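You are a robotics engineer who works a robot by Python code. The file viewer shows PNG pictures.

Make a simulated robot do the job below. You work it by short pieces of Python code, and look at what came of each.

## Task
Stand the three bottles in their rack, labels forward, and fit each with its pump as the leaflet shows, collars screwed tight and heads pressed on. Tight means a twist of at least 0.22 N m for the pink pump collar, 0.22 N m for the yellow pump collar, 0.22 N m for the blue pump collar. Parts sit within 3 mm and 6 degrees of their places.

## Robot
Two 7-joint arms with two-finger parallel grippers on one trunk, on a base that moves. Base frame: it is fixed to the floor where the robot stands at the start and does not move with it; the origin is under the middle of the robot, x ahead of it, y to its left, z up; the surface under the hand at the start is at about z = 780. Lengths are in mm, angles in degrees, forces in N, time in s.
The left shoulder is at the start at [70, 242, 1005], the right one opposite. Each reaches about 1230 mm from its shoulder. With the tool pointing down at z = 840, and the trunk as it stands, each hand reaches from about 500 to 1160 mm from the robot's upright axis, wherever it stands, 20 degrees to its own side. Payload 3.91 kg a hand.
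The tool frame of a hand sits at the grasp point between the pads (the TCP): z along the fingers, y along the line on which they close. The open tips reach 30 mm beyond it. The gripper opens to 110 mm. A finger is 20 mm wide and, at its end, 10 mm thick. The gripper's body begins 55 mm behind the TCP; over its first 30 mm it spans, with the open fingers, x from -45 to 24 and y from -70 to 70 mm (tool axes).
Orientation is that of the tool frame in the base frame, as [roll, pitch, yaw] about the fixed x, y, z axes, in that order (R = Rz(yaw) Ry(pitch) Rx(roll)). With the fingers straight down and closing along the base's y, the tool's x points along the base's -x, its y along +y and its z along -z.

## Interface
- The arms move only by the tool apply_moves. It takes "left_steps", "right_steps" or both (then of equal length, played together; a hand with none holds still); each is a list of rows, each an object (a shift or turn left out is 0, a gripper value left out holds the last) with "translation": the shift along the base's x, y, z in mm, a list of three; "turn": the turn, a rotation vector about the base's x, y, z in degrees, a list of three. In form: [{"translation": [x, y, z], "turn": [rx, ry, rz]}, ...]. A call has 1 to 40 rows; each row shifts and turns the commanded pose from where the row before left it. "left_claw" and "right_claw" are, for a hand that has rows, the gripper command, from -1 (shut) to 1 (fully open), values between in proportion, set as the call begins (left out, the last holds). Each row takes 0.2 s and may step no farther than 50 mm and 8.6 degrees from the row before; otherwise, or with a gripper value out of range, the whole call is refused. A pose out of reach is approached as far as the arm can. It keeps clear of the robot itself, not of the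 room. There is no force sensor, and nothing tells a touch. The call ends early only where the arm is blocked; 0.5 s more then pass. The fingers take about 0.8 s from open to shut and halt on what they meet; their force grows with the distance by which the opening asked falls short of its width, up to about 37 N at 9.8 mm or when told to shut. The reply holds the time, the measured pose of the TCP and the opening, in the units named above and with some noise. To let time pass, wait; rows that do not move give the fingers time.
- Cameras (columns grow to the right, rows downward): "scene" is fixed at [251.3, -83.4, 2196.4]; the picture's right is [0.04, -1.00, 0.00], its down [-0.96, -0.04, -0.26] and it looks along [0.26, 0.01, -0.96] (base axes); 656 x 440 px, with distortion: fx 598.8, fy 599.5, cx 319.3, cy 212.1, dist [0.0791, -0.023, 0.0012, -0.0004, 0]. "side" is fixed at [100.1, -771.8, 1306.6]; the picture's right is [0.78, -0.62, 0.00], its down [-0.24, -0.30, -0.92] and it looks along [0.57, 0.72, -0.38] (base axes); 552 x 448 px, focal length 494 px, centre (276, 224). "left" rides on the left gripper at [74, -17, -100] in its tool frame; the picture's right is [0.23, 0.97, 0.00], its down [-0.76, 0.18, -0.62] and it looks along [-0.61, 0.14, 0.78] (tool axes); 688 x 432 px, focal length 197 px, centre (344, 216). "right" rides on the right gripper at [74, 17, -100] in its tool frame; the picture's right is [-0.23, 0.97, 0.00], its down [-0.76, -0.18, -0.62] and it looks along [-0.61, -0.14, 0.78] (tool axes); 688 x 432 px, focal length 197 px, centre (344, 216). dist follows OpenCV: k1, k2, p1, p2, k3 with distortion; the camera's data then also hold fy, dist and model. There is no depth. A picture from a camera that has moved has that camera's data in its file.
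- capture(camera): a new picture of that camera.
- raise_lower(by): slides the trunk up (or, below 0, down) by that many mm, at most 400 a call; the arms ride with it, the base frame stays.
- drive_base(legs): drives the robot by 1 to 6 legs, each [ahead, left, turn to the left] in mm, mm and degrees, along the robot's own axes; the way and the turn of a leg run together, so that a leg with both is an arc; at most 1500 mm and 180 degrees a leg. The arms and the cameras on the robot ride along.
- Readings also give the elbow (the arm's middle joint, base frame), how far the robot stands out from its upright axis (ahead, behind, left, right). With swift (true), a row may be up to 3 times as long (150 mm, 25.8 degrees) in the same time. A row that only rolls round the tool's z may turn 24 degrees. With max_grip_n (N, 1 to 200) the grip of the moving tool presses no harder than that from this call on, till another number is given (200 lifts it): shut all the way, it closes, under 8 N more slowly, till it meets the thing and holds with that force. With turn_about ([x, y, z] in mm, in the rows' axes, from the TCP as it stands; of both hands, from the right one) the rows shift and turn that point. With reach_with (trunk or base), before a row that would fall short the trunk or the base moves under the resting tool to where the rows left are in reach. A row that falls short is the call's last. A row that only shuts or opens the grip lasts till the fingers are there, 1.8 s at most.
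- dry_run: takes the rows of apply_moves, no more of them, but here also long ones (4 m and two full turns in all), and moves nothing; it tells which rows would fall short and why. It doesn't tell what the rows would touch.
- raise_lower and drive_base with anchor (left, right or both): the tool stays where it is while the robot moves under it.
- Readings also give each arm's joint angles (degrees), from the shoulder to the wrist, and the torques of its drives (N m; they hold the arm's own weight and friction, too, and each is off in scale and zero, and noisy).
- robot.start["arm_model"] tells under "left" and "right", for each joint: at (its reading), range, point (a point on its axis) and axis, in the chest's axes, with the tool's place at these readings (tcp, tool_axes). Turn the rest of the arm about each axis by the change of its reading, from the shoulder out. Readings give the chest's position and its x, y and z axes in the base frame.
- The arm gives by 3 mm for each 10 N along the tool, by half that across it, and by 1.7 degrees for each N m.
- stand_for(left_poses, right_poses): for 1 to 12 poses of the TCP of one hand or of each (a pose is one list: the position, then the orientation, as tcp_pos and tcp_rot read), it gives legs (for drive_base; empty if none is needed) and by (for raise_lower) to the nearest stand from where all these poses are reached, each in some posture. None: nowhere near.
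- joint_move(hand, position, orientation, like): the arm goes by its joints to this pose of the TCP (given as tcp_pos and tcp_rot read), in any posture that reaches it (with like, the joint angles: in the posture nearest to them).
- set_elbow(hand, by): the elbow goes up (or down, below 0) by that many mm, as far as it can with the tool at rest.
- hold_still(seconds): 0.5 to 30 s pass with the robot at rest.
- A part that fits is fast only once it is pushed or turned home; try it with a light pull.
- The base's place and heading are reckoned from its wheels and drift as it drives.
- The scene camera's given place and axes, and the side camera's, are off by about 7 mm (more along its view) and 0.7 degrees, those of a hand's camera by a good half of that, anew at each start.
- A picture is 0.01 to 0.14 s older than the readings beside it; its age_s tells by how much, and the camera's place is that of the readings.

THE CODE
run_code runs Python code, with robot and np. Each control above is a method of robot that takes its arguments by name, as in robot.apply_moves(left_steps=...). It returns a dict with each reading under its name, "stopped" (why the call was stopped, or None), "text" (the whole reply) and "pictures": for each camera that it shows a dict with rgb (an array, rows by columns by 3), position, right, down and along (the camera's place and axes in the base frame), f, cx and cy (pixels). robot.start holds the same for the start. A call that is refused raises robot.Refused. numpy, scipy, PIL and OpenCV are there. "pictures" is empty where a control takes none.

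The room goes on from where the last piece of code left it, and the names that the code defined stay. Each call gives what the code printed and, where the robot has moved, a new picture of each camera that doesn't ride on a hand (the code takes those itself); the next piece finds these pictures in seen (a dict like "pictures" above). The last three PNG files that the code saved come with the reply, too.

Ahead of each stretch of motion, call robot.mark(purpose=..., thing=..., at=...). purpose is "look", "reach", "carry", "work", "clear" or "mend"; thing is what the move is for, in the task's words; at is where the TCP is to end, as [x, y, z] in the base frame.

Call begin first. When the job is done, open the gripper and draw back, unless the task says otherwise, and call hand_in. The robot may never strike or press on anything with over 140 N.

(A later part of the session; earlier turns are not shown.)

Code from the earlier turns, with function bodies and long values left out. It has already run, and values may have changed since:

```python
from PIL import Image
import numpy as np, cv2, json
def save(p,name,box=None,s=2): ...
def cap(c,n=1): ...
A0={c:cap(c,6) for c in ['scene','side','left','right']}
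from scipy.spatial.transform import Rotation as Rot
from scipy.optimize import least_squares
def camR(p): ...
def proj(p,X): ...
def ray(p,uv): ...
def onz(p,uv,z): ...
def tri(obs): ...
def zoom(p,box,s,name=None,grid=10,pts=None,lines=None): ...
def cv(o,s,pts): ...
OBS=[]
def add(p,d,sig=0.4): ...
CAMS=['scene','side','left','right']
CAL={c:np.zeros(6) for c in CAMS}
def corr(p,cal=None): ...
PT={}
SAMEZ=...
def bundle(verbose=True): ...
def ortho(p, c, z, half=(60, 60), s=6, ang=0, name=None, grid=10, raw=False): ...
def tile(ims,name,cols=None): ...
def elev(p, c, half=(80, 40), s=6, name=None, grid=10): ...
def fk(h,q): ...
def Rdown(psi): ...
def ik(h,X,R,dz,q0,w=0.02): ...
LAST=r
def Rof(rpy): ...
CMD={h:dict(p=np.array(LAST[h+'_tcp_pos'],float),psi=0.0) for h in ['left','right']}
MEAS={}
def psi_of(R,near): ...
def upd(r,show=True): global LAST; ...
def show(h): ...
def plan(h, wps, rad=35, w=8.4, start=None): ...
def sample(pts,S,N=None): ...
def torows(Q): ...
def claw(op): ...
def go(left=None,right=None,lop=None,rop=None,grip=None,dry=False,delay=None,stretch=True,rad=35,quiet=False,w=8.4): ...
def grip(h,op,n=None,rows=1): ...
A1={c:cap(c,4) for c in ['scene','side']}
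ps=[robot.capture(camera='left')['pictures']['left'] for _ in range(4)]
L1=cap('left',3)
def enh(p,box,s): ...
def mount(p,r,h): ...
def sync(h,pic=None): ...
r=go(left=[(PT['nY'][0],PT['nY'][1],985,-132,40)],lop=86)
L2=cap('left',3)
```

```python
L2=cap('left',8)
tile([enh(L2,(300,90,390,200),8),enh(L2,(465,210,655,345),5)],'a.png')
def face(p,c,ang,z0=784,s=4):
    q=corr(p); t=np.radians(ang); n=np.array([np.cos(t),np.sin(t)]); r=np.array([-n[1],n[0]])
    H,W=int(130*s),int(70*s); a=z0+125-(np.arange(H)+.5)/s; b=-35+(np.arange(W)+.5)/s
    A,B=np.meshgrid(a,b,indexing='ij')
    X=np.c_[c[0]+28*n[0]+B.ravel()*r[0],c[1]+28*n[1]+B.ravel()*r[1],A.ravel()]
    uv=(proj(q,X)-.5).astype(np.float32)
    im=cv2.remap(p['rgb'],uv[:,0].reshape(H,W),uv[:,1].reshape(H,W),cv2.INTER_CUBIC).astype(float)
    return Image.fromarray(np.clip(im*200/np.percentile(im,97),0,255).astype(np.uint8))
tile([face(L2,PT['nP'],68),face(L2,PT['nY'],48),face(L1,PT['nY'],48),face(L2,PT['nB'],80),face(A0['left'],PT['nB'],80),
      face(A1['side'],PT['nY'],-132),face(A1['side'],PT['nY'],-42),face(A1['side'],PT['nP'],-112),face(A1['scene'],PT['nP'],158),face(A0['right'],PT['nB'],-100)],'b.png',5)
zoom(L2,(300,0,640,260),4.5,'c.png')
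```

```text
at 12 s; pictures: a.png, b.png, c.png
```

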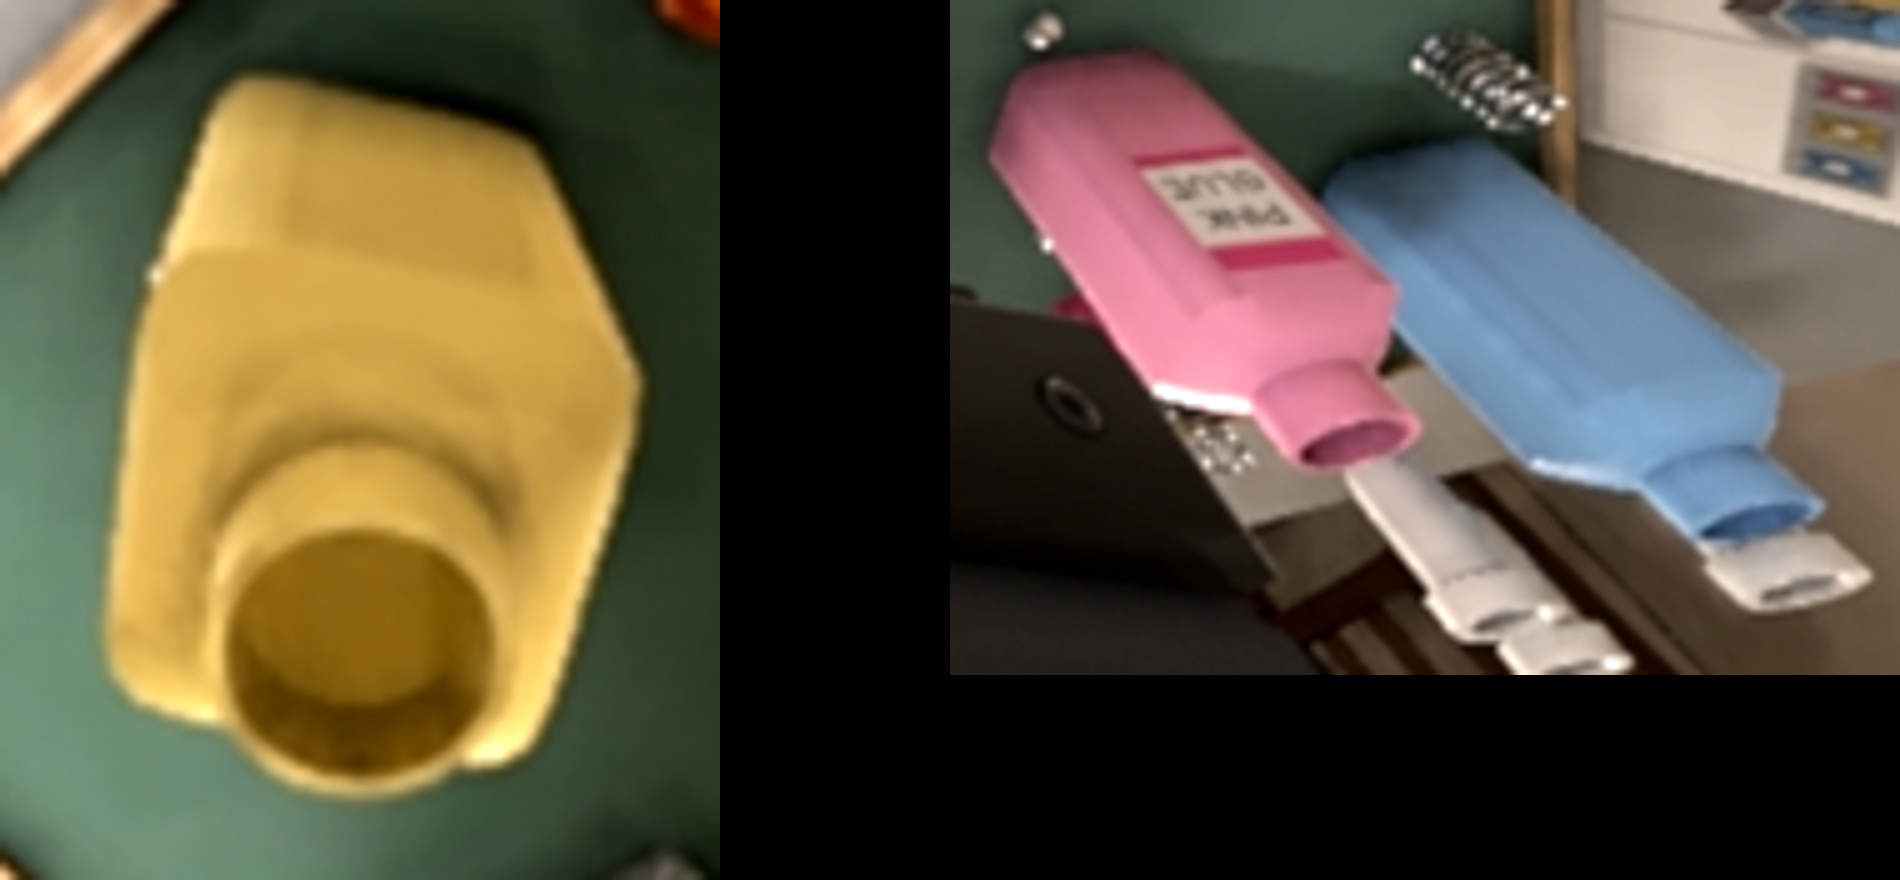

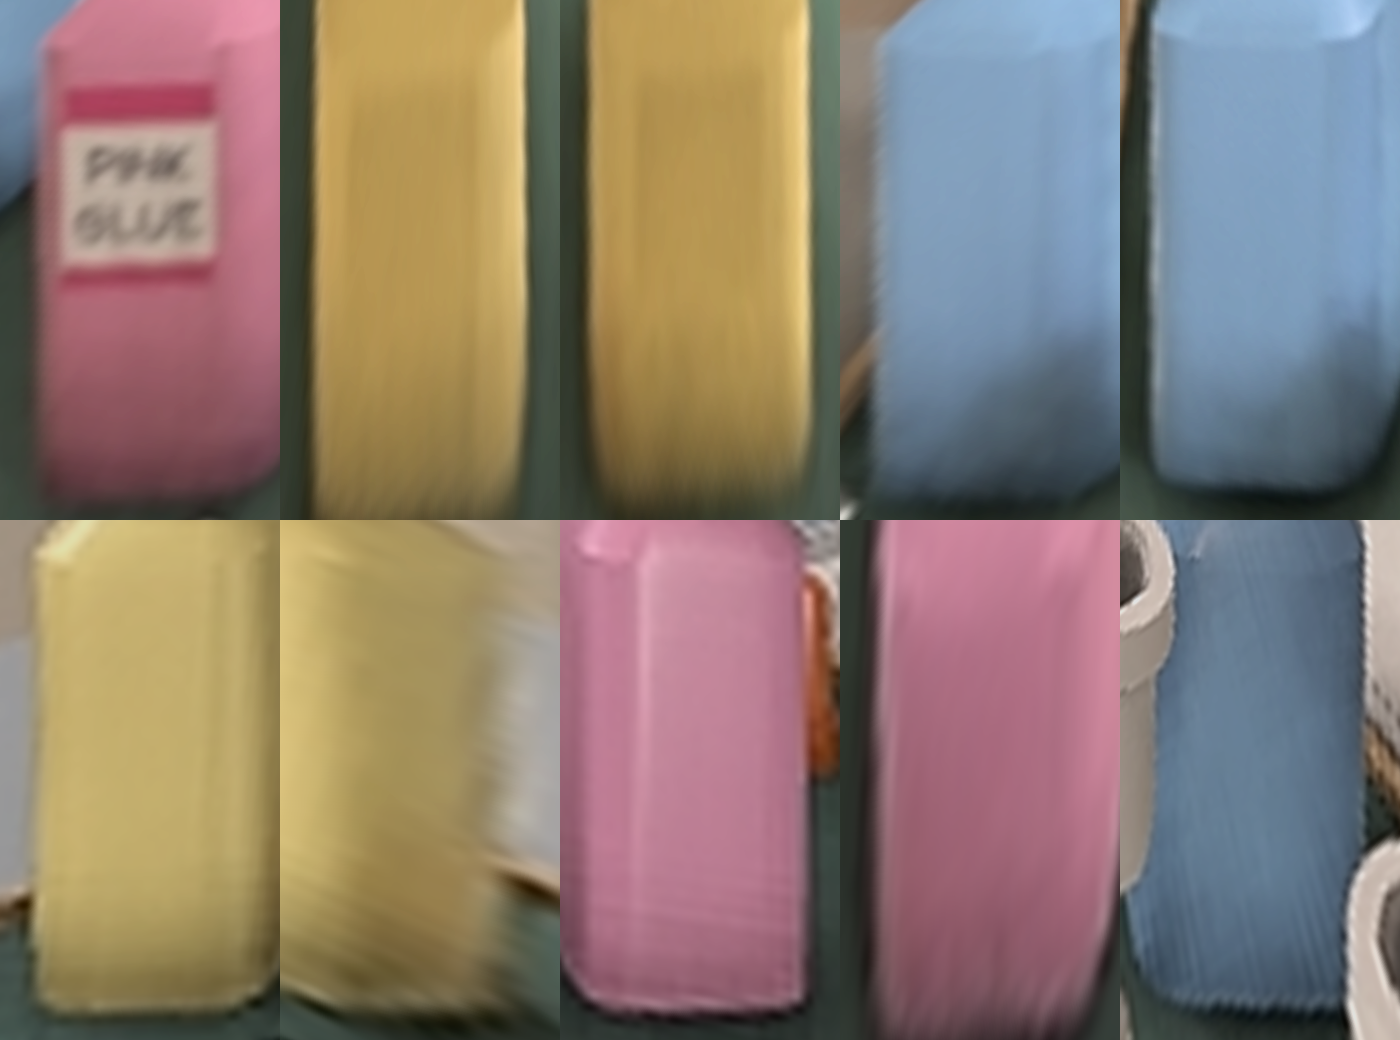

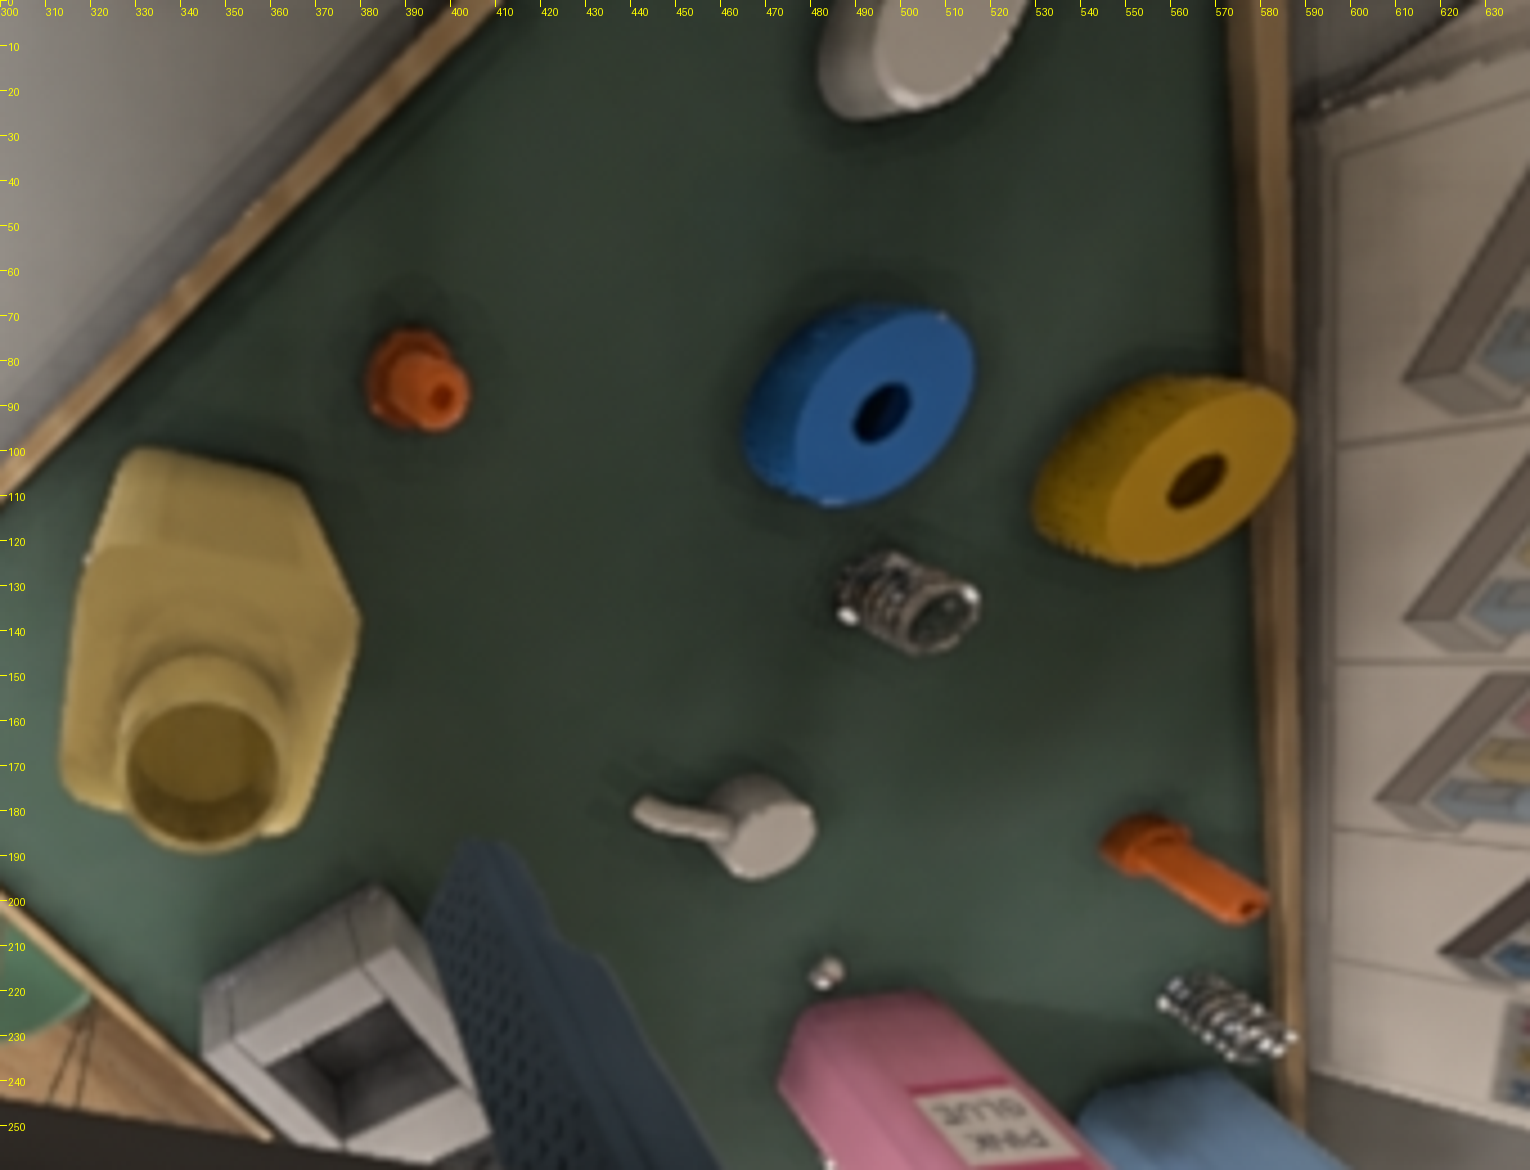

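```python
from scipy.ndimage import map_coordinates, gaussian_filter
def edges(p,uv,nrm,k=3.0,pol=0):
    img=p['rgb'].astype(np.float32); t=np.arange(-k-1,k+1.01,.25)
    U=uv[:,None,0]+nrm[:,None,0]*t-.5; V=uv[:,None,1]+nrm[:,None,1]*t-.5
    pr=np.stack([map_coordinates(img[...,c],[V,U],order=3,mode='nearest',prefilter=False) for c in range(3)],-1)
    g=pr[:,4:]-pr[:,:-4]; tt=t[2:-2]
    m=np.linalg.norm(g,axis=-1)
    if pol: m=m*(g.sum(-1)*pol>0)
    m2=m*np.exp(-(tt/(1.5*k))**2); m2[:,:2]=0; m2[:,-2:]=0
    i=np.clip(m2.argmax(1),1,len(tt)-2); j=np.arange(len(i))
    a,b,c=m[j,i-1],m[j,i],m[j,i+1]; off=np.clip(.5*(a-c)/(a-2*b+c-1e-6),-1,1)
    return uv+nrm*(tt[i]+off*.25)[:,None],b
def circ(c,r,a): return np.c_[c[0]+r*np.cos(a),c[1]+r*np.sin(a),np.full(len(a),c[2])]
def fitcirc(p,c,r,pol=0,free='r',k=3,arc=(0,360),raw=False,it=3,minm=6):
    # free: 'r' radius free at fixed z, 'z' height free at fixed radius, '' only x,y
    q=p if raw else corr(p); c=np.array(c,float); a=np.radians(np.linspace(arc[0],arc[1],72,endpoint=False))
    for n in range(it):
        uv=proj(q,circ(c,r,a)); d=proj(q,circ(c,r,a+.01))-uv; nr=np.c_[d[:,1],-d[:,0]]; nr/=np.linalg.norm(nr,axis=1)[:,None]
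        nr*=np.sign(((proj(q,circ(c,r+.1,a))-uv)*nr).sum(1))[:,None]
        e,m=edges(p,uv,nr,k if n==0 else max(1.2,k/(n+1)),pol)
        ok=(m>minm)&(uv[:,0]>3)&(uv[:,1]>3)&(uv[:,0]<p['rgb'].shape[1]-3)&(uv[:,1]<p['rgb'].shape[0]-3); wt=np.clip(m/np.median(m[ok]),0,1)[ok]
        def f(x):
            cc=np.array([x[0],x[1],x[2] if free=='z' else c[2]]); rr=x[2] if free=='r' else r
            return ((proj(q,circ(cc,rr,a[ok]))-e[ok])*nr[ok]).sum(1)*wt
        x0=[c[0],c[1]]+([r] if free=='r' else [c[2]] if free=='z' else [])
        s=least_squares(f,x0,loss='cauchy',f_scale=.3); c[:2]=s.x[:2]
        if free=='r': r=s.x[2]
        if free=='z': c[2]=s.x[2]
    return dict(c=c,r=r,uv=proj(q,c)[0],rms=float(np.median(np.abs(s.fun))),n=int(ok.sum()),line=proj(q,circ(c,r,np.linspace(0,6.283,50))))
def view(p,f,m=14,size=380):
    L=f['line'] if isinstance(f,dict) else np.vstack(f); c=L.mean(0); h=int(np.abs(L-c).max()+m)
    box=(int(c[0]-h),int(c[1]-h),int(c[0])+h,int(c[1])+h)
    return zoom(p,box,size/(2*h),grid=0,lines=[f['line']] if isinstance(f,dict) else f)
ims=[]
for p,n,rr,pol in [(L2,'nY',14,1),(L2,'cB',7,1),(L2,'cY',7,1),(L2,'cB',22,0),(L2,'hB',15,-1),(L2,'nP',14,1),(L2,'pL',3,1),(L1,'hA',15,-1)]:
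    f=fitcirc(p,PT[n],rr,pol); print(n,f['c'].round(1),(f['c']-PT[n]).round(1),round(f['r'],2),round(f['rms'],2),f['n']); ims.append(view(p,f))
tile(ims,'a.png',4)
MT={}
for h,sg in [('left',-1),('right',1)]:
    al=np.array([-0.6068,-sg*0.1419,0.7821]); rt=np.array([-sg*0.2272,0.9738,0]); 
    MT[h]=dict(position=np.array([74.,17.*sg,-100.]),right=rt,down=np.cross(al,rt),along=al)
def intool(p):
    q=dict(p); q.update(MT[p['cam']]); return q
def fingers(op):
    L=[]
    for s in (-1,1):
        y=s*op/2; L+=[np.array([[10,y,-45],[10,y,30],[-10,y,30],[-10,y,-45]]),np.array([[10,y,30],[10,y+s*10,30],[10,y+s*10,0]])]
    return L
tile([zoom(p,(190,130,490,290),5,lines=[proj(corr(intool(p)),l) for l in fingers(op)]) for p,op in [(L1,110),(L2,86)]],'b.png',1)
```

```text
nY [538.6 302.3 933.5] [ 1.1 -1.2  0. ] 14.26 0.08 72
cB [716.6 253.9 811.8] [ 1.8 -1.   0. ] 6.63 0.06 72
cY [791.  194.2 811.8] [ 1.2 -0.7  0. ] 6.58 0.05 72
cB [716.5 253.9 811.8] [ 1.6 -0.9  0. ] 21.34 0.09 72
hB [674.4 127.4 808.1] [0.7 0.2 0. ] 15.27 0.11 72
nP [700.2 -20.5 933.5] [-1.5  4.1  0. ] 13.15 0.1 72
pL [612.9 318.2 835.7] [ 1.5 -0.7  0. ] 2.59 0.09 72
hA [735.1 327.4 808.1] [ 1.2 -0.2  0. ] 15.74 0.11 72
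at 12 s; pictures: a.png, b.png
```

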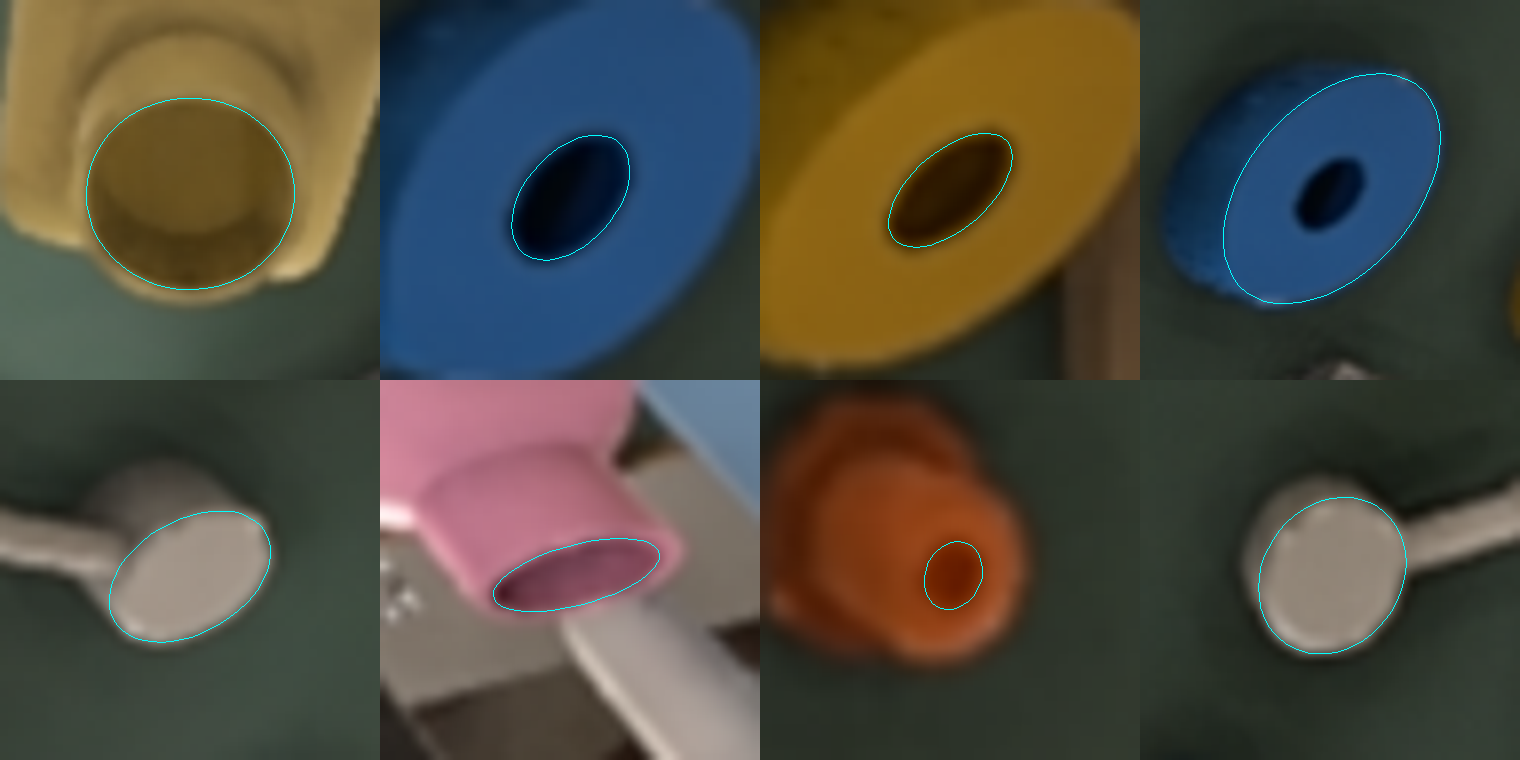

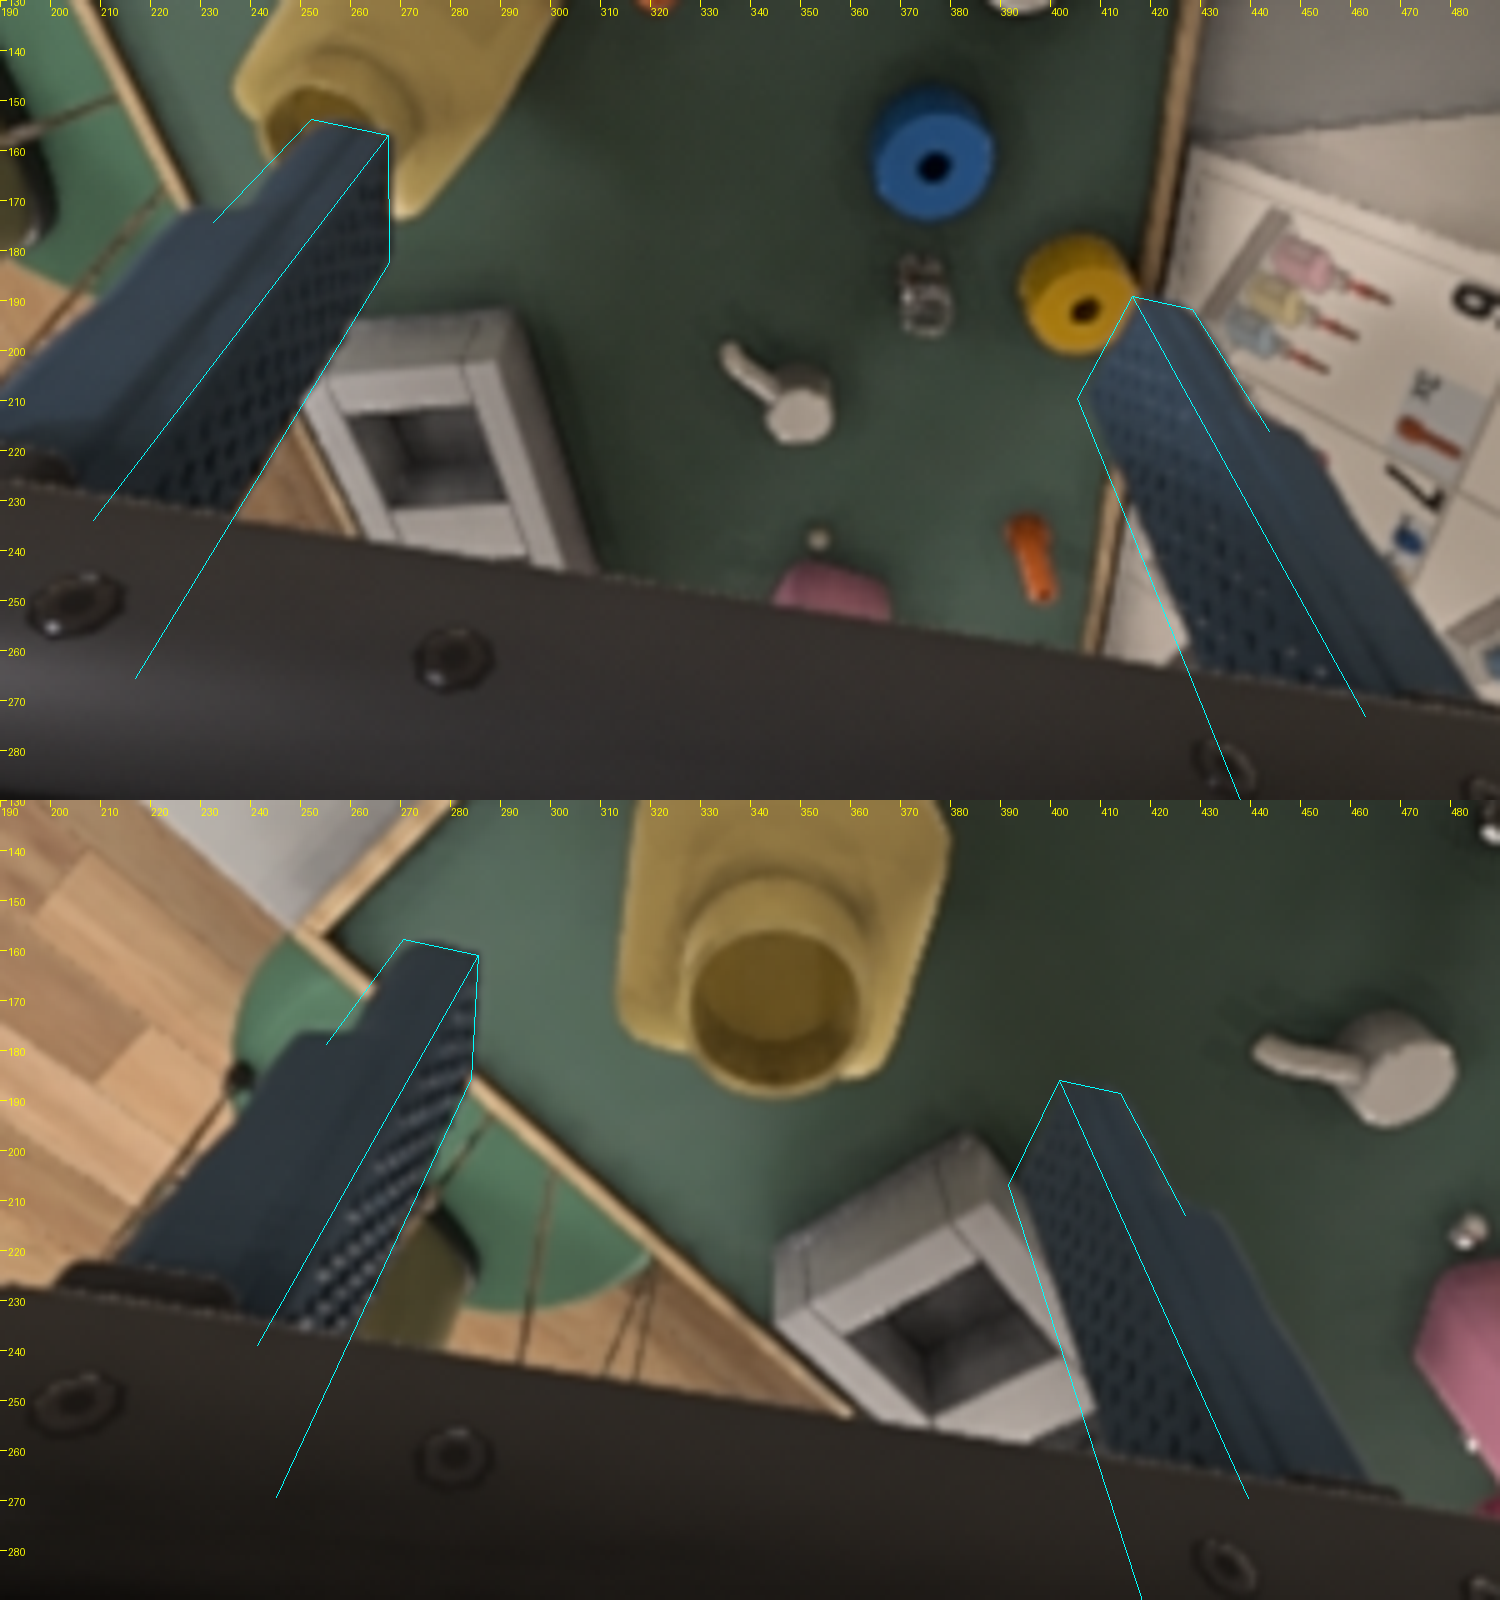

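```python
RAD={'n':(14.2,1),'c':(6.6,1),'h':(15.3,-1),'B':(11.5,1),'p':(2.6,1)}
def setobs(p,n,uv,sig):
    global OBS
    OBS=[o for o in OBS if not(o[0] is p and o[1]==n)]; OBS.append((p,n,np.array(uv,float),sig))
def autoobs(p,names,sig=.15,k=3):
    ims=[]
    for n in names:
        rr,pol=RAD[n[0]]; f=fitcirc(p,PT[n],rr,pol,k=k)
        print(p['cam'],n,(f['c']-PT[n]).round(1),round(f['r'],2),round(f['rms'],2),f['n']); ims.append(view(p,f,6,180))
        setobs(p,n,f['uv'],sig)
    return ims
ims=[]
ims+=autoobs(L2,['nY','cB','cY','hB','nP','pL','nB'])
ims+=autoobs(L1,['cB','cY','hA','hB','pL'])
ims+=autoobs(A0['left'],['cB','cY','hA'])
ims+=autoobs(A0['right'],['cP','B1','B2','B3','nB'])
ims+=autoobs(A0['scene'],['cP','cY','cB','B1','B2','B3','nB','nP','nY','hA','hB'],.2,1.5)
ims+=autoobs(A0['side'],['cP','cY','cB','B1','B2','B3','nB','nP','nY'],.3,1.2)
tile(ims,'a.png',8)
add(L2,cv((300,0),4.5,dict(b1=(826,972),pM=(1247,906),rBL=(378,945),rFL=(203,1048))),.5)
FOBS=[]
def fline(kind,s,op,d):
    y=s*(op/2+d[0])
    if kind=='far': return np.array([[-10+d[1],y,22],[-10+d[1],y,-25]])
    if kind=='tip': return np.array([[7,y,30],[-7,y,30]])
    if kind=='end': return np.array([[10-d[1],y+s*1.5,30],[10-d[1],y+s*7,30]])
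def fingerobs(p,op,kinds=('far','tip','end'),sides=(-1,1)):
    q=corr(intool(p))
    for s in sides:
        for kd in kinds:
            l=fline(kd,s,op,(0,0)); uv=proj(q,l[0]+np.linspace(0,1,15)[:,None]*(l[1]-l[0])); d=uv[-1]-uv[0]; n=np.array([d[1],-d[0]])/np.linalg.norm(d)
            e,m=edges(p,uv,np.tile(n,(15,1)),3); o=(e-uv)@n; ok=m>8
            if ok.sum()<5: continue
            med=np.median(o[ok]); print(p['cam'],op,s,kd,round(med,2),round(np.std(o[ok]),2),ok.sum())
            FOBS.append((p,kd,s,op,uv[7]+n*med))
for p,op in [(A0['left'],110),(L1,110),(L2,86),(A0['right'],110)]: fingerobs(p,op)
PN={}
def bundle(verbose=True,pn=(.3,.06),only=None):
    cnt={}
    for o in OBS: cnt[o[1]]=cnt.get(o[1],0)+1
    names=sorted(n for n in cnt if cnt[n]>1)
    X0=[PT[n] if n in PT else tri([(corr(o[0]),o[2]) for o in OBS if o[1]==n])[0] for n in names]
    idx={n:i for i,n in enumerate(names)}; pics={}
    for o in OBS:
        if o[1] in idx: pics.setdefault(id(o[0]),(o[0],[]))[1].append(o)
    hp=[k for k,v in pics.items() if v[0]['cam'] in('left','right')]; nX=3*len(names)
    PP=[(p,k,[idx[o[1]] for o in os],np.array([o[2] for o in os]),np.array([o[3] for o in os])[:,None],os) for k,(p,os) in pics.items()]
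    def res(x,det=False):
        cal={c:x[6*i:6*i+6] for i,c in enumerate(CAMS)}; X=x[26:26+nX].reshape(-1,3); N=x[26+nX:].reshape(-1,6); r=[];D=[]
        for p,k,ii,U,S,os in PP:
            q=corr(p,cal[p['cam']]+(N[hp.index(k)] if k in hp else 0)); e=proj(q,X[ii])-U; r.append((e/S).ravel())
            if det: D+= [(p['cam'],o[1],np.round(ee,1).tolist()) for o,ee in zip(os,e) if np.abs(ee).max()>2.5*o[3]]
        qs={h:corr(intool(A0[h]),cal[h]) for h in('left','right')}
        for p,kd,s,op,e in FOBS:
            uv=proj(qs[p['cam']],fline(kd,s,op,x[24:26])); d=uv[1]-uv[0]; r.append([((e-uv[0])@np.array([d[1],-d[0]]))/np.linalg.norm(d)/.6])
        r.append(x[24:26]/.7)
        for c in CAMS: r.append(cal[c]/(np.array([4,4,7,.4,.4,.4]) if c in('scene','side') else np.array([2.3,2.3,3,.25,.25,.25])))
        r.append((N/np.array([pn[0]]*3+[pn[1]]*3)).ravel())
        for g in SAMEZ:
            z=np.array([X[idx[n],2] for n in g if n in idx])
            if len(z)>1: r.append((z-z.mean())/0.2)
        return D if det else np.concatenate(r)
    x0=np.r_[np.concatenate([CAL[c] for c in CAMS]),0,0,np.ravel(X0),np.zeros(6*len(hp))]
    s=least_squares(res,x0,loss='soft_l1',f_scale=2,max_nfev=15)
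    for i,c in enumerate(CAMS): CAL[c]=s.x[6*i:6*i+6]
    sd=np.sqrt(np.diag(np.linalg.inv(s.jac.T@s.jac)))
    for n in names: PT[n]=s.x[26+3*idx[n]:29+3*idx[n]]
    if verbose:
        for i,c in enumerate(CAMS): print(c,CAL[c].round(2),sd[6*i:6*i+6].round(2))
        print('finger',s.x[24:26].round(2))
        for n in names:
            if only is None or n in only: print(n,PT[n].round(1),sd[26+3*idx[n]:29+3*idx[n]].round(1))
        print('pose noise',s.x[26+nX:].reshape(-1,6).round(2)[-6:]); print(res(s.x,True), s.cost)
bundle()
```

```text
left nY [ 1.1 -1.2  0. ] 14.26 0.08 72
left cB [ 1.8 -1.   0. ] 6.63 0.06 72
left cY [ 1.2 -0.7  0. ] 6.58 0.05 72
left hB [0.7 0.2 0. ] 15.27 0.11 72
left nP [-1.5  4.1  0. ] 13.15 0.1 72
left pL [ 1.5 -0.7  0. ] 2.59 0.09 72
left nB [-3.6  7.2  0. ] 13.11 0.14 72
left cB [ 0.4 -0.5  0. ] 5.91 0.03 72
left cY [ 0.4 -0.4  0. ] 5.79 0.04 72
left hA [ 1.2 -0.2  0. ] 15.74 0.11 72
left hB [ 0.2 -0.3  0. ] 15.35 0.12 72
left pL [ 0.  -0.5  0. ] 2.39 0.09 72
left cB [0.1 0.  0. ] 6.29 0.04 72
left cY [ 0.2 -0.   0. ] 6.04 0.05 72
left hA [0.8 0.2 0. ] 15.22 0.13 72
right cP [ 0.3 -0.1  0. ] 6.93 0.06 72
right B1 [1.  0.2 0. ] 12.61 0.08 72
right B2 [1.6 0.7 0. ] 12.35 0.09 72
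right B3 [1.6 0.5 0. ] 12.48 0.09 72
right nB [ 1.2 -0.   0. ] 14.27 0.07 72
scene cP [-1.1 -0.6  0. ] 6.57 0.04 72
scene cY [ 0.1 -0.   0. ] 6.58 0.05 72
scene cB [0.2 0.  0. ] 6.67 0.04 72
scene B1 [-1.7 -0.4  0. ] 11.86 0.07 72
scene B2 [-0.7  0.   0. ] 11.49 0.07 72
scene B3 [-1.6 -0.5  0. ] 11.84 0.14 72
scene nB [-0.5  0.8  0. ] 14.17 0.13 72
scene nP [-1.3  0.6  0. ] 13.99 0.05 72
scene nY [-1.2  0.1  0. ] 14.14 0.09 72
scene hA [0.3 0.1 0. ] 14.96 0.09 72
scene hB [-0.8 -0.4  0. ] 15.19 0.08 71
side cP [-0.8 -0.6  0. ] 6.56 0.1 72
side cY [-0.5 -1.2  0. ] 6.71 0.07 72
side cB [-0.5 -1.1  0. ] 6.78 0.09 72
side B1 [-1.9 -0.7  0. ] 11.66 0.13 72
side B2 [-0.4  0.4  0. ] 11.68 0.16 72
side B3 [-1.2  0.   0. ] 11.6 0.13 72
side nB [-0.7 -0.9  0. ] 15.42 0.1 72
side nP [-0.6  0.3  0. ] 14.53 0.12 72
side nY [-1.  -0.7  0. ] 13.76 0.14 72
left 110 -1 far -0.19 0.27 14
left 110 -1 tip 0.77 0.23 15
left 110 -1 end -0.7 1.25 15
left 110 1 far 2.25 0.61 15
left 110 1 tip 1.08 0.06 15
left 110 1 end 0.29 0.2 15
left 110 -1 far -0.16 0.27 14
left 110 -1 tip 0.78 0.16 15
left 110 -1 end -1.01 0.17 15
left 110 1 far 2.25 0.84 15
left 110 1 tip 0.74 1.56 11
left 110 1 end 0.74 0.28 15
left 86 -1 far -0.12 1.38 15
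left 86 -1 tip 0.65 0.14 15
left 86 -1 end -0.75 0.16 15
left 86 1 far 2.32 1.07 14
left 86 1 tip 0.82 0.08 8
right 110 -1 far -2.23 0.17 15
right 110 -1 tip -3.19 1.3 15
right 110 -1 end -0.93 1.54 15
right 110 1 far 0.6 1.73 15
right 110 1 tip -3.11 0.13 15
right 110 1 end -2.0 1.36 15
scene [-0.64 -0.4  13.6  -0.23  0.2  -0.94] [2.94 2.74 1.84 0.11 0.11 0.08]
side [-2.24  2.71  2.55  0.1  -0.22 -0.2 ] [2.1  1.99 1.77 0.1  0.1  0.09]
left [-1.44  0.91  0.49 -0.24  0.36 -0.13] [0.29 0.3  0.91 0.08 0.09 0.07]
right [-1.74 -0.78 -4.03  0.05  0.2  -0.06] [0.65 0.6  1.25 0.16 0.17 0.12]
finger [0.48 0.33]
B1 [ 762.2 -205.   935.6] [0.7 0.8 1. ]
B2 [ 850.  -220.4  935.8] [0.9 0.8 1.1]
B3 [ 795.1 -280.4  935.8] [0.8 0.7 1.1]
b1 [692.5  33.5 792.5] [0.8 0.8 1.2]
b2 [ 685.1 -100.1  792.5] [1.  1.  1.2]
b3 [ 628.2 -133.2  792.5] [1.  1.  1.2]
cB [715.6 254.3 812.6] [0.4 0.4 1.1]
cP [ 696.4 -190.4  812.6] [0.9 0.7 1.1]
cY [790.5 194.5 812.6] [0.5 0.5 1.1]
hA [735.1 327.3 808.4] [0.4 0.4 1.1]
hB [674.1 126.7 808.4] [0.5 0.6 1.1]
nB [ 822.3 -149.9  933.5] [0.8 0.8 1.1]
nP [701.3 -24.2 933.6] [0.6 0.7 1. ]
nY [537.2 302.4 933.7] [0.4 0.5 1. ]
pL [611.6 318.2 836. ] [0.3 0.4 1.2]
pM [804.7  42.3 835.9] [0.7 0.8 1.2]
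pR [ 549.8 -200.5  835.9] [1.  1.  1.2]
peg1 [ 597.5 -197.4  797.6] [1.1 1.  1.3]
peg2 [ 606.7 -251.5  797.6] [1.1 1.1 1.3]
peg3 [ 616.2 -305.9  797.6] [1.2 1.1 1.3]
rBL [541.5 165.1 828.2] [0.7 0.8 1.2]
rBR [ 590.4 -121.8  828.2] [1.  1.  1.2]
rFL [454.8 151.  828.1] [0.8 1.  1.2]
rFR [ 503.6 -135.7  828.2] [1.  1.1 1.2]
ring1 [ 523.8 -209.4  789.1] [1.1 1.1 1.4]
ring2 [ 532.9 -263.7  789.1] [1.1 1.1 1.4]
tFarL [791.7 405.4 790.8] [0.6 0.6 1.3]
tNearL [386.2 337.1 790.8] [0.8 0.8 1.3]
pose noise [[-0.1  -0.11 -0.01  0.03 -0.03 -0.01]
 [ 0.12 -0.18  0.01  0.04  0.01  0.03]
 [-0.4  -0.02 -0.04 -0.05 -0.   -0.03]
 [-0.2  -0.13 -0.06  0.01 -0.02 -0.  ]]
[('left', 'rBL', [3.3, -0.4])] 57.91869844200035
at 12 s; pictures: a.png
```

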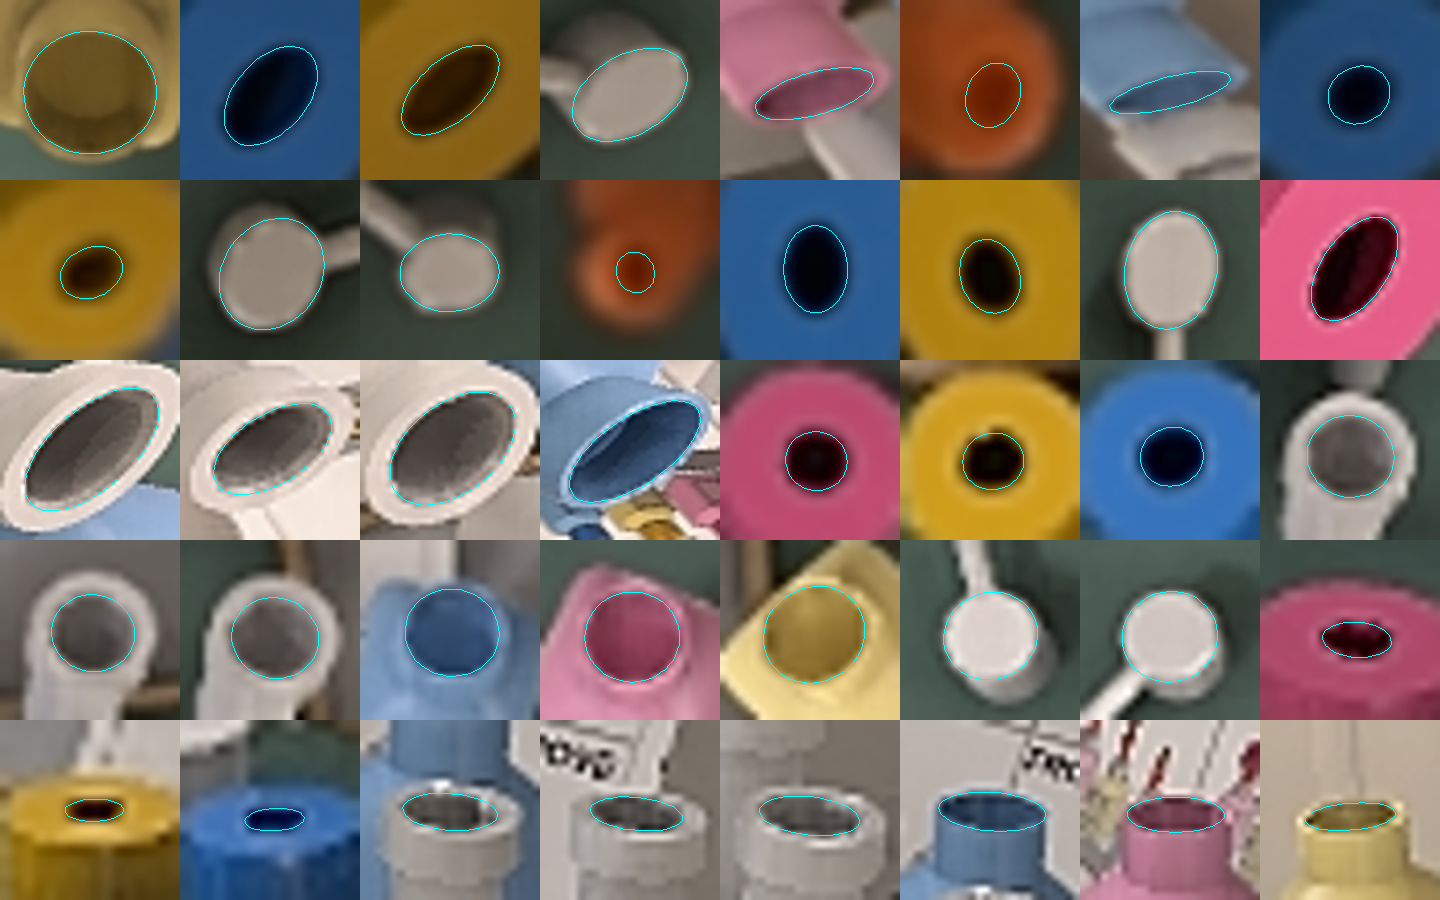

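```python
OBS=[o for o in OBS if not(o[0] is L2 and o[1]=='rBL')]
bundle(False)
RC=np.mean([PT[n] for n in ['rBL','rFL','rBR','rFR']],0); RA=9.65; print(RC)
def rk(a,b,z=None):
    t=np.radians(RA); return np.array([RC[0]+a*np.cos(t)-b*np.sin(t),RC[1]+a*np.sin(t)+b*np.cos(t),RC[2] if z is None else z])
tile([ortho(L2,PT['nY'],z,(45,45),8,48,grid=5) for z in (784,898)]+[ortho(p,rk(0,95),RC[2],(60,60),6,RA,grid=5) for p in (L1,L2)],'a.png',2)
```

```text
[524.31464572  15.04274548 829.45804615]
at 12 s; pictures: a.png
```

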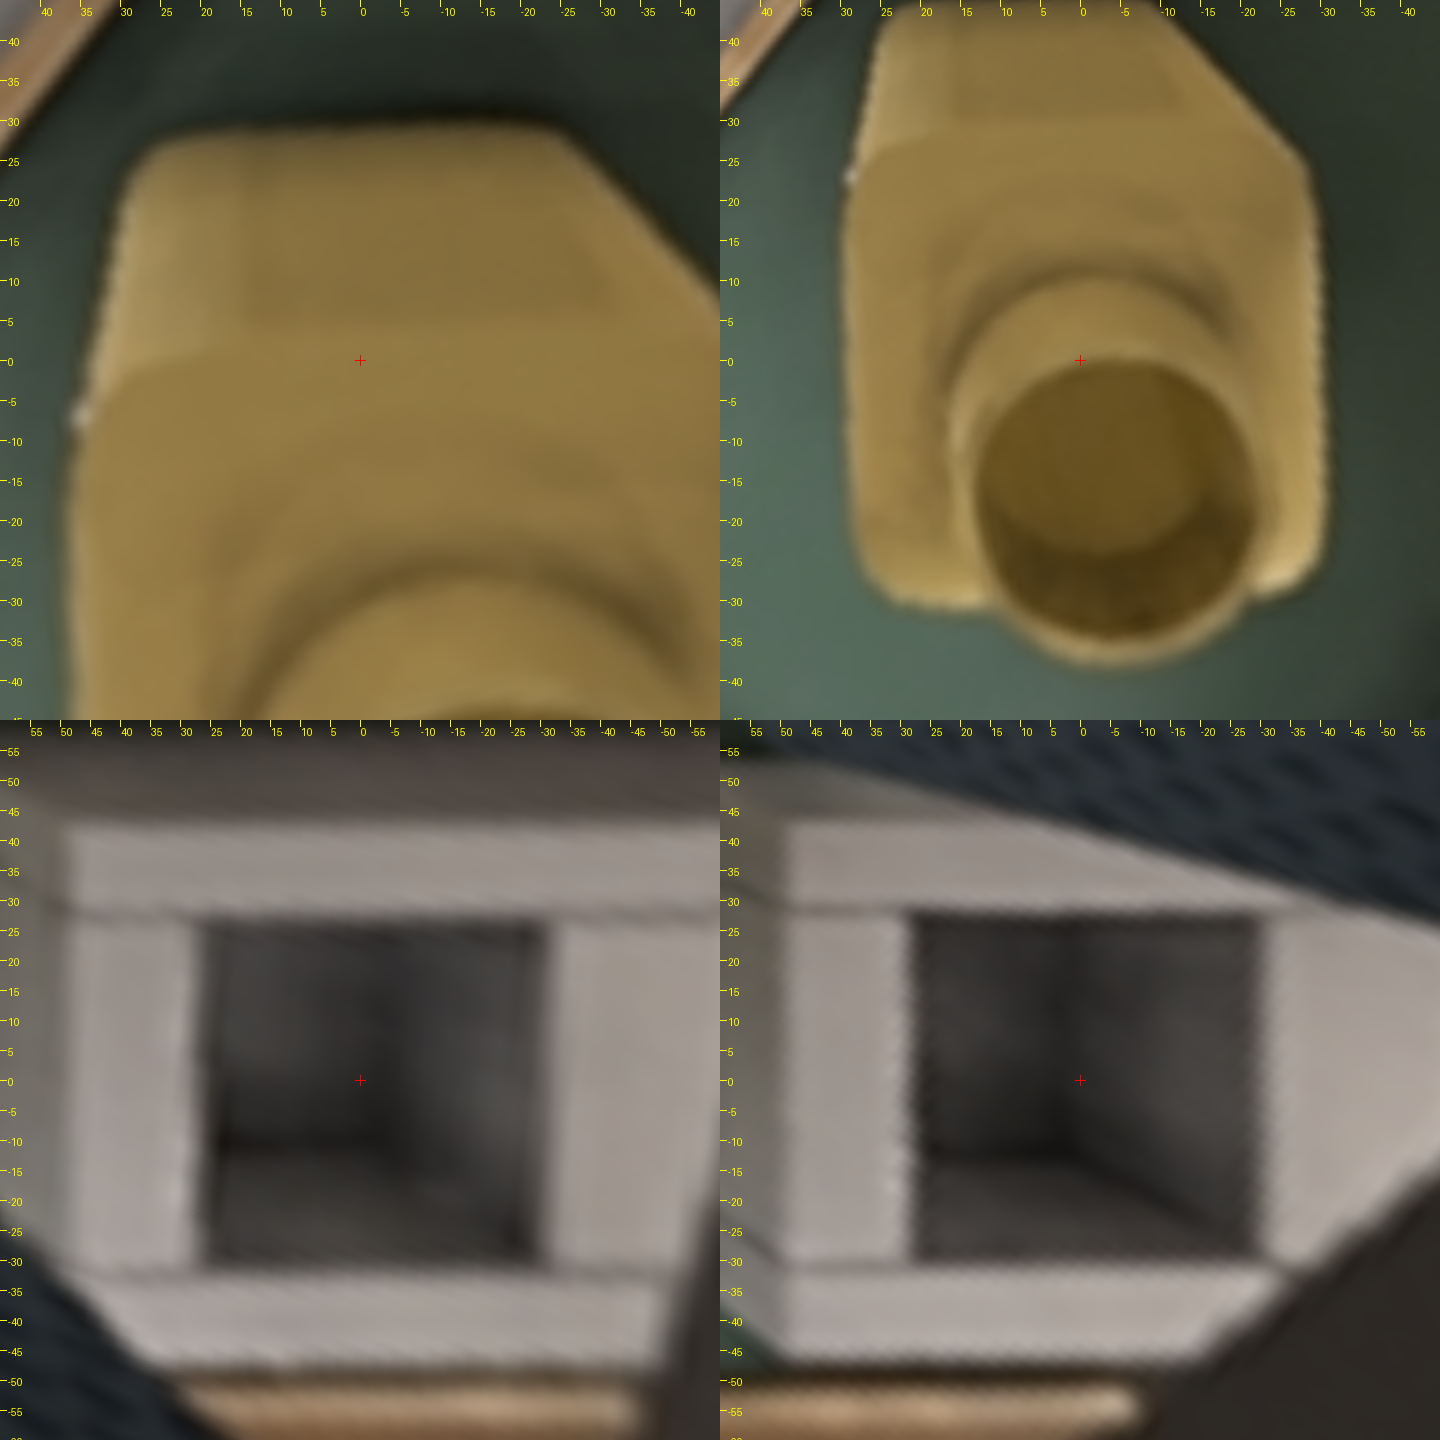

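```python
def rackmodel(x):
    cx,cy,z,ang,hw,pitch=x[:6]; t=np.radians(ang); M=np.array([[np.cos(t),np.sin(t)],[-np.sin(t),np.cos(t)]]); S=[]
    for k in(1,0,-1):
        b=k*pitch; m=hw-5
        for (a0,b0,a1,b1) in [(hw,b-m,hw,b+m),(-hw,b+m,-hw,b-m),(m,b+hw,-m,b+hw),(-m,b-hw,m,b-hw)]:
            S.append(np.c_[np.array([[a0,b0],[a1,b1]])@M+[cx,cy],[z,z]])
    return S
def rackedges(p,x,use,k=2.5):
    q=corr(p); E=[]; S=rackmodel(x)
    for i in use:
        l=S[i]; uv=proj(q,l[0]+np.linspace(0,1,12)[:,None]*(l[1]-l[0])); d=uv[-1]-uv[0]; n=np.array([d[1],-d[0]])/np.linalg.norm(d)
        c=proj(q,np.mean(S[i//4*4:i//4*4+4],(0,1)))[0]; n*=np.sign((uv[5]-c)@n)
        e,m=edges(p,uv,np.tile(n,(12,1)),k,pol=1); E.append((i,e[m>8],n))
    return E
def rackres(p,x,E):
    q=corr(p); S=rackmodel(x); r=[]
    for i,e,n in E:
        uv=proj(q,S[i]); r.append((e-uv[0])@n-((e-uv[0])@(uv[1]-uv[0]))/np.sum((uv[1]-uv[0])**2)*((uv[1]-uv[0])@n))
    return r
RX=np.array([522.6,14.65,828.2,9.65,29.5,95])
for p,use in [(A0['scene'],range(12)),(A0['side'],range(12)),(L1,range(4)),(L2,range(4))]:
    E=rackedges(p,RX,use); free=[0,1,3,4]+([5] if len(use)>4 else [])
    def f(v):
        x=RX.copy(); x[free]=v; return np.concatenate(rackres(p,x,E))
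    s=least_squares(f,RX[free],loss='cauchy',f_scale=.3); x=RX.copy(); x[free]=s.x
    t=np.radians(x[3]); print(p['cam'],s.x.round(2),'pocket L',(x[:2]+x[5]*np.array([-np.sin(t),np.cos(t)])).round(2),np.median(np.abs(s.fun)).round(2))
for n in ['rBL','rFL','rBR','rFR','nY','nP']: print(n,PT[n].round(1))
print([(o[0]['cam'],(proj(corr(o[0]),PT[o[1]])[0]-o[2]).round(1)) for o in OBS if o[1]=='rBL'],CAL)
```

```text
scene [523.37  14.15   9.64  29.63  94.96] pocket L [507.47 107.77] 0.11
side [524.94  17.08   9.64  29.79  95.48] pocket L [508.95 111.21] 0.07
left [521.75  11.29   9.66  29.79] pocket L [505.81 104.95] 0.09
left [522.93  12.43   9.77  29.74] pocket L [506.8  106.05] 0.05
rBL [543.5 165.3 829.5]
rFL [456.  151.  829.4]
rBR [ 592.2 -121.   829.5]
rFR [ 505.6 -135.1  829.5]
nY [537.7 302.6 935.1]
nP [702.3 -23.5 935.1]
[('scene', array([-0.2, -0.4])), ('side', array([0.1, 0.3])), ('left', array([-0.2, -0.1]))] {'scene': array([ 0.70190162, -1.63658648, 15.01227471, -0.20925747,  0.122285  , -1.05807625]), 'side': array([ 0.71538752,  1.88079857,  5.36843347,  0.15340014, -0.35766633, -0.25694143]), 'left': array([-1.68154496,  1.03504773, -0.16003438, -0.2877691 ,  0.47141569, -0.17425626]), 'right': array([-1.63863127, -0.83410392, -5.03890075, -0.13774604,  0.25871793,  0.11036534])}
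at 12 s; pictures: none, as the robot has not moved
```

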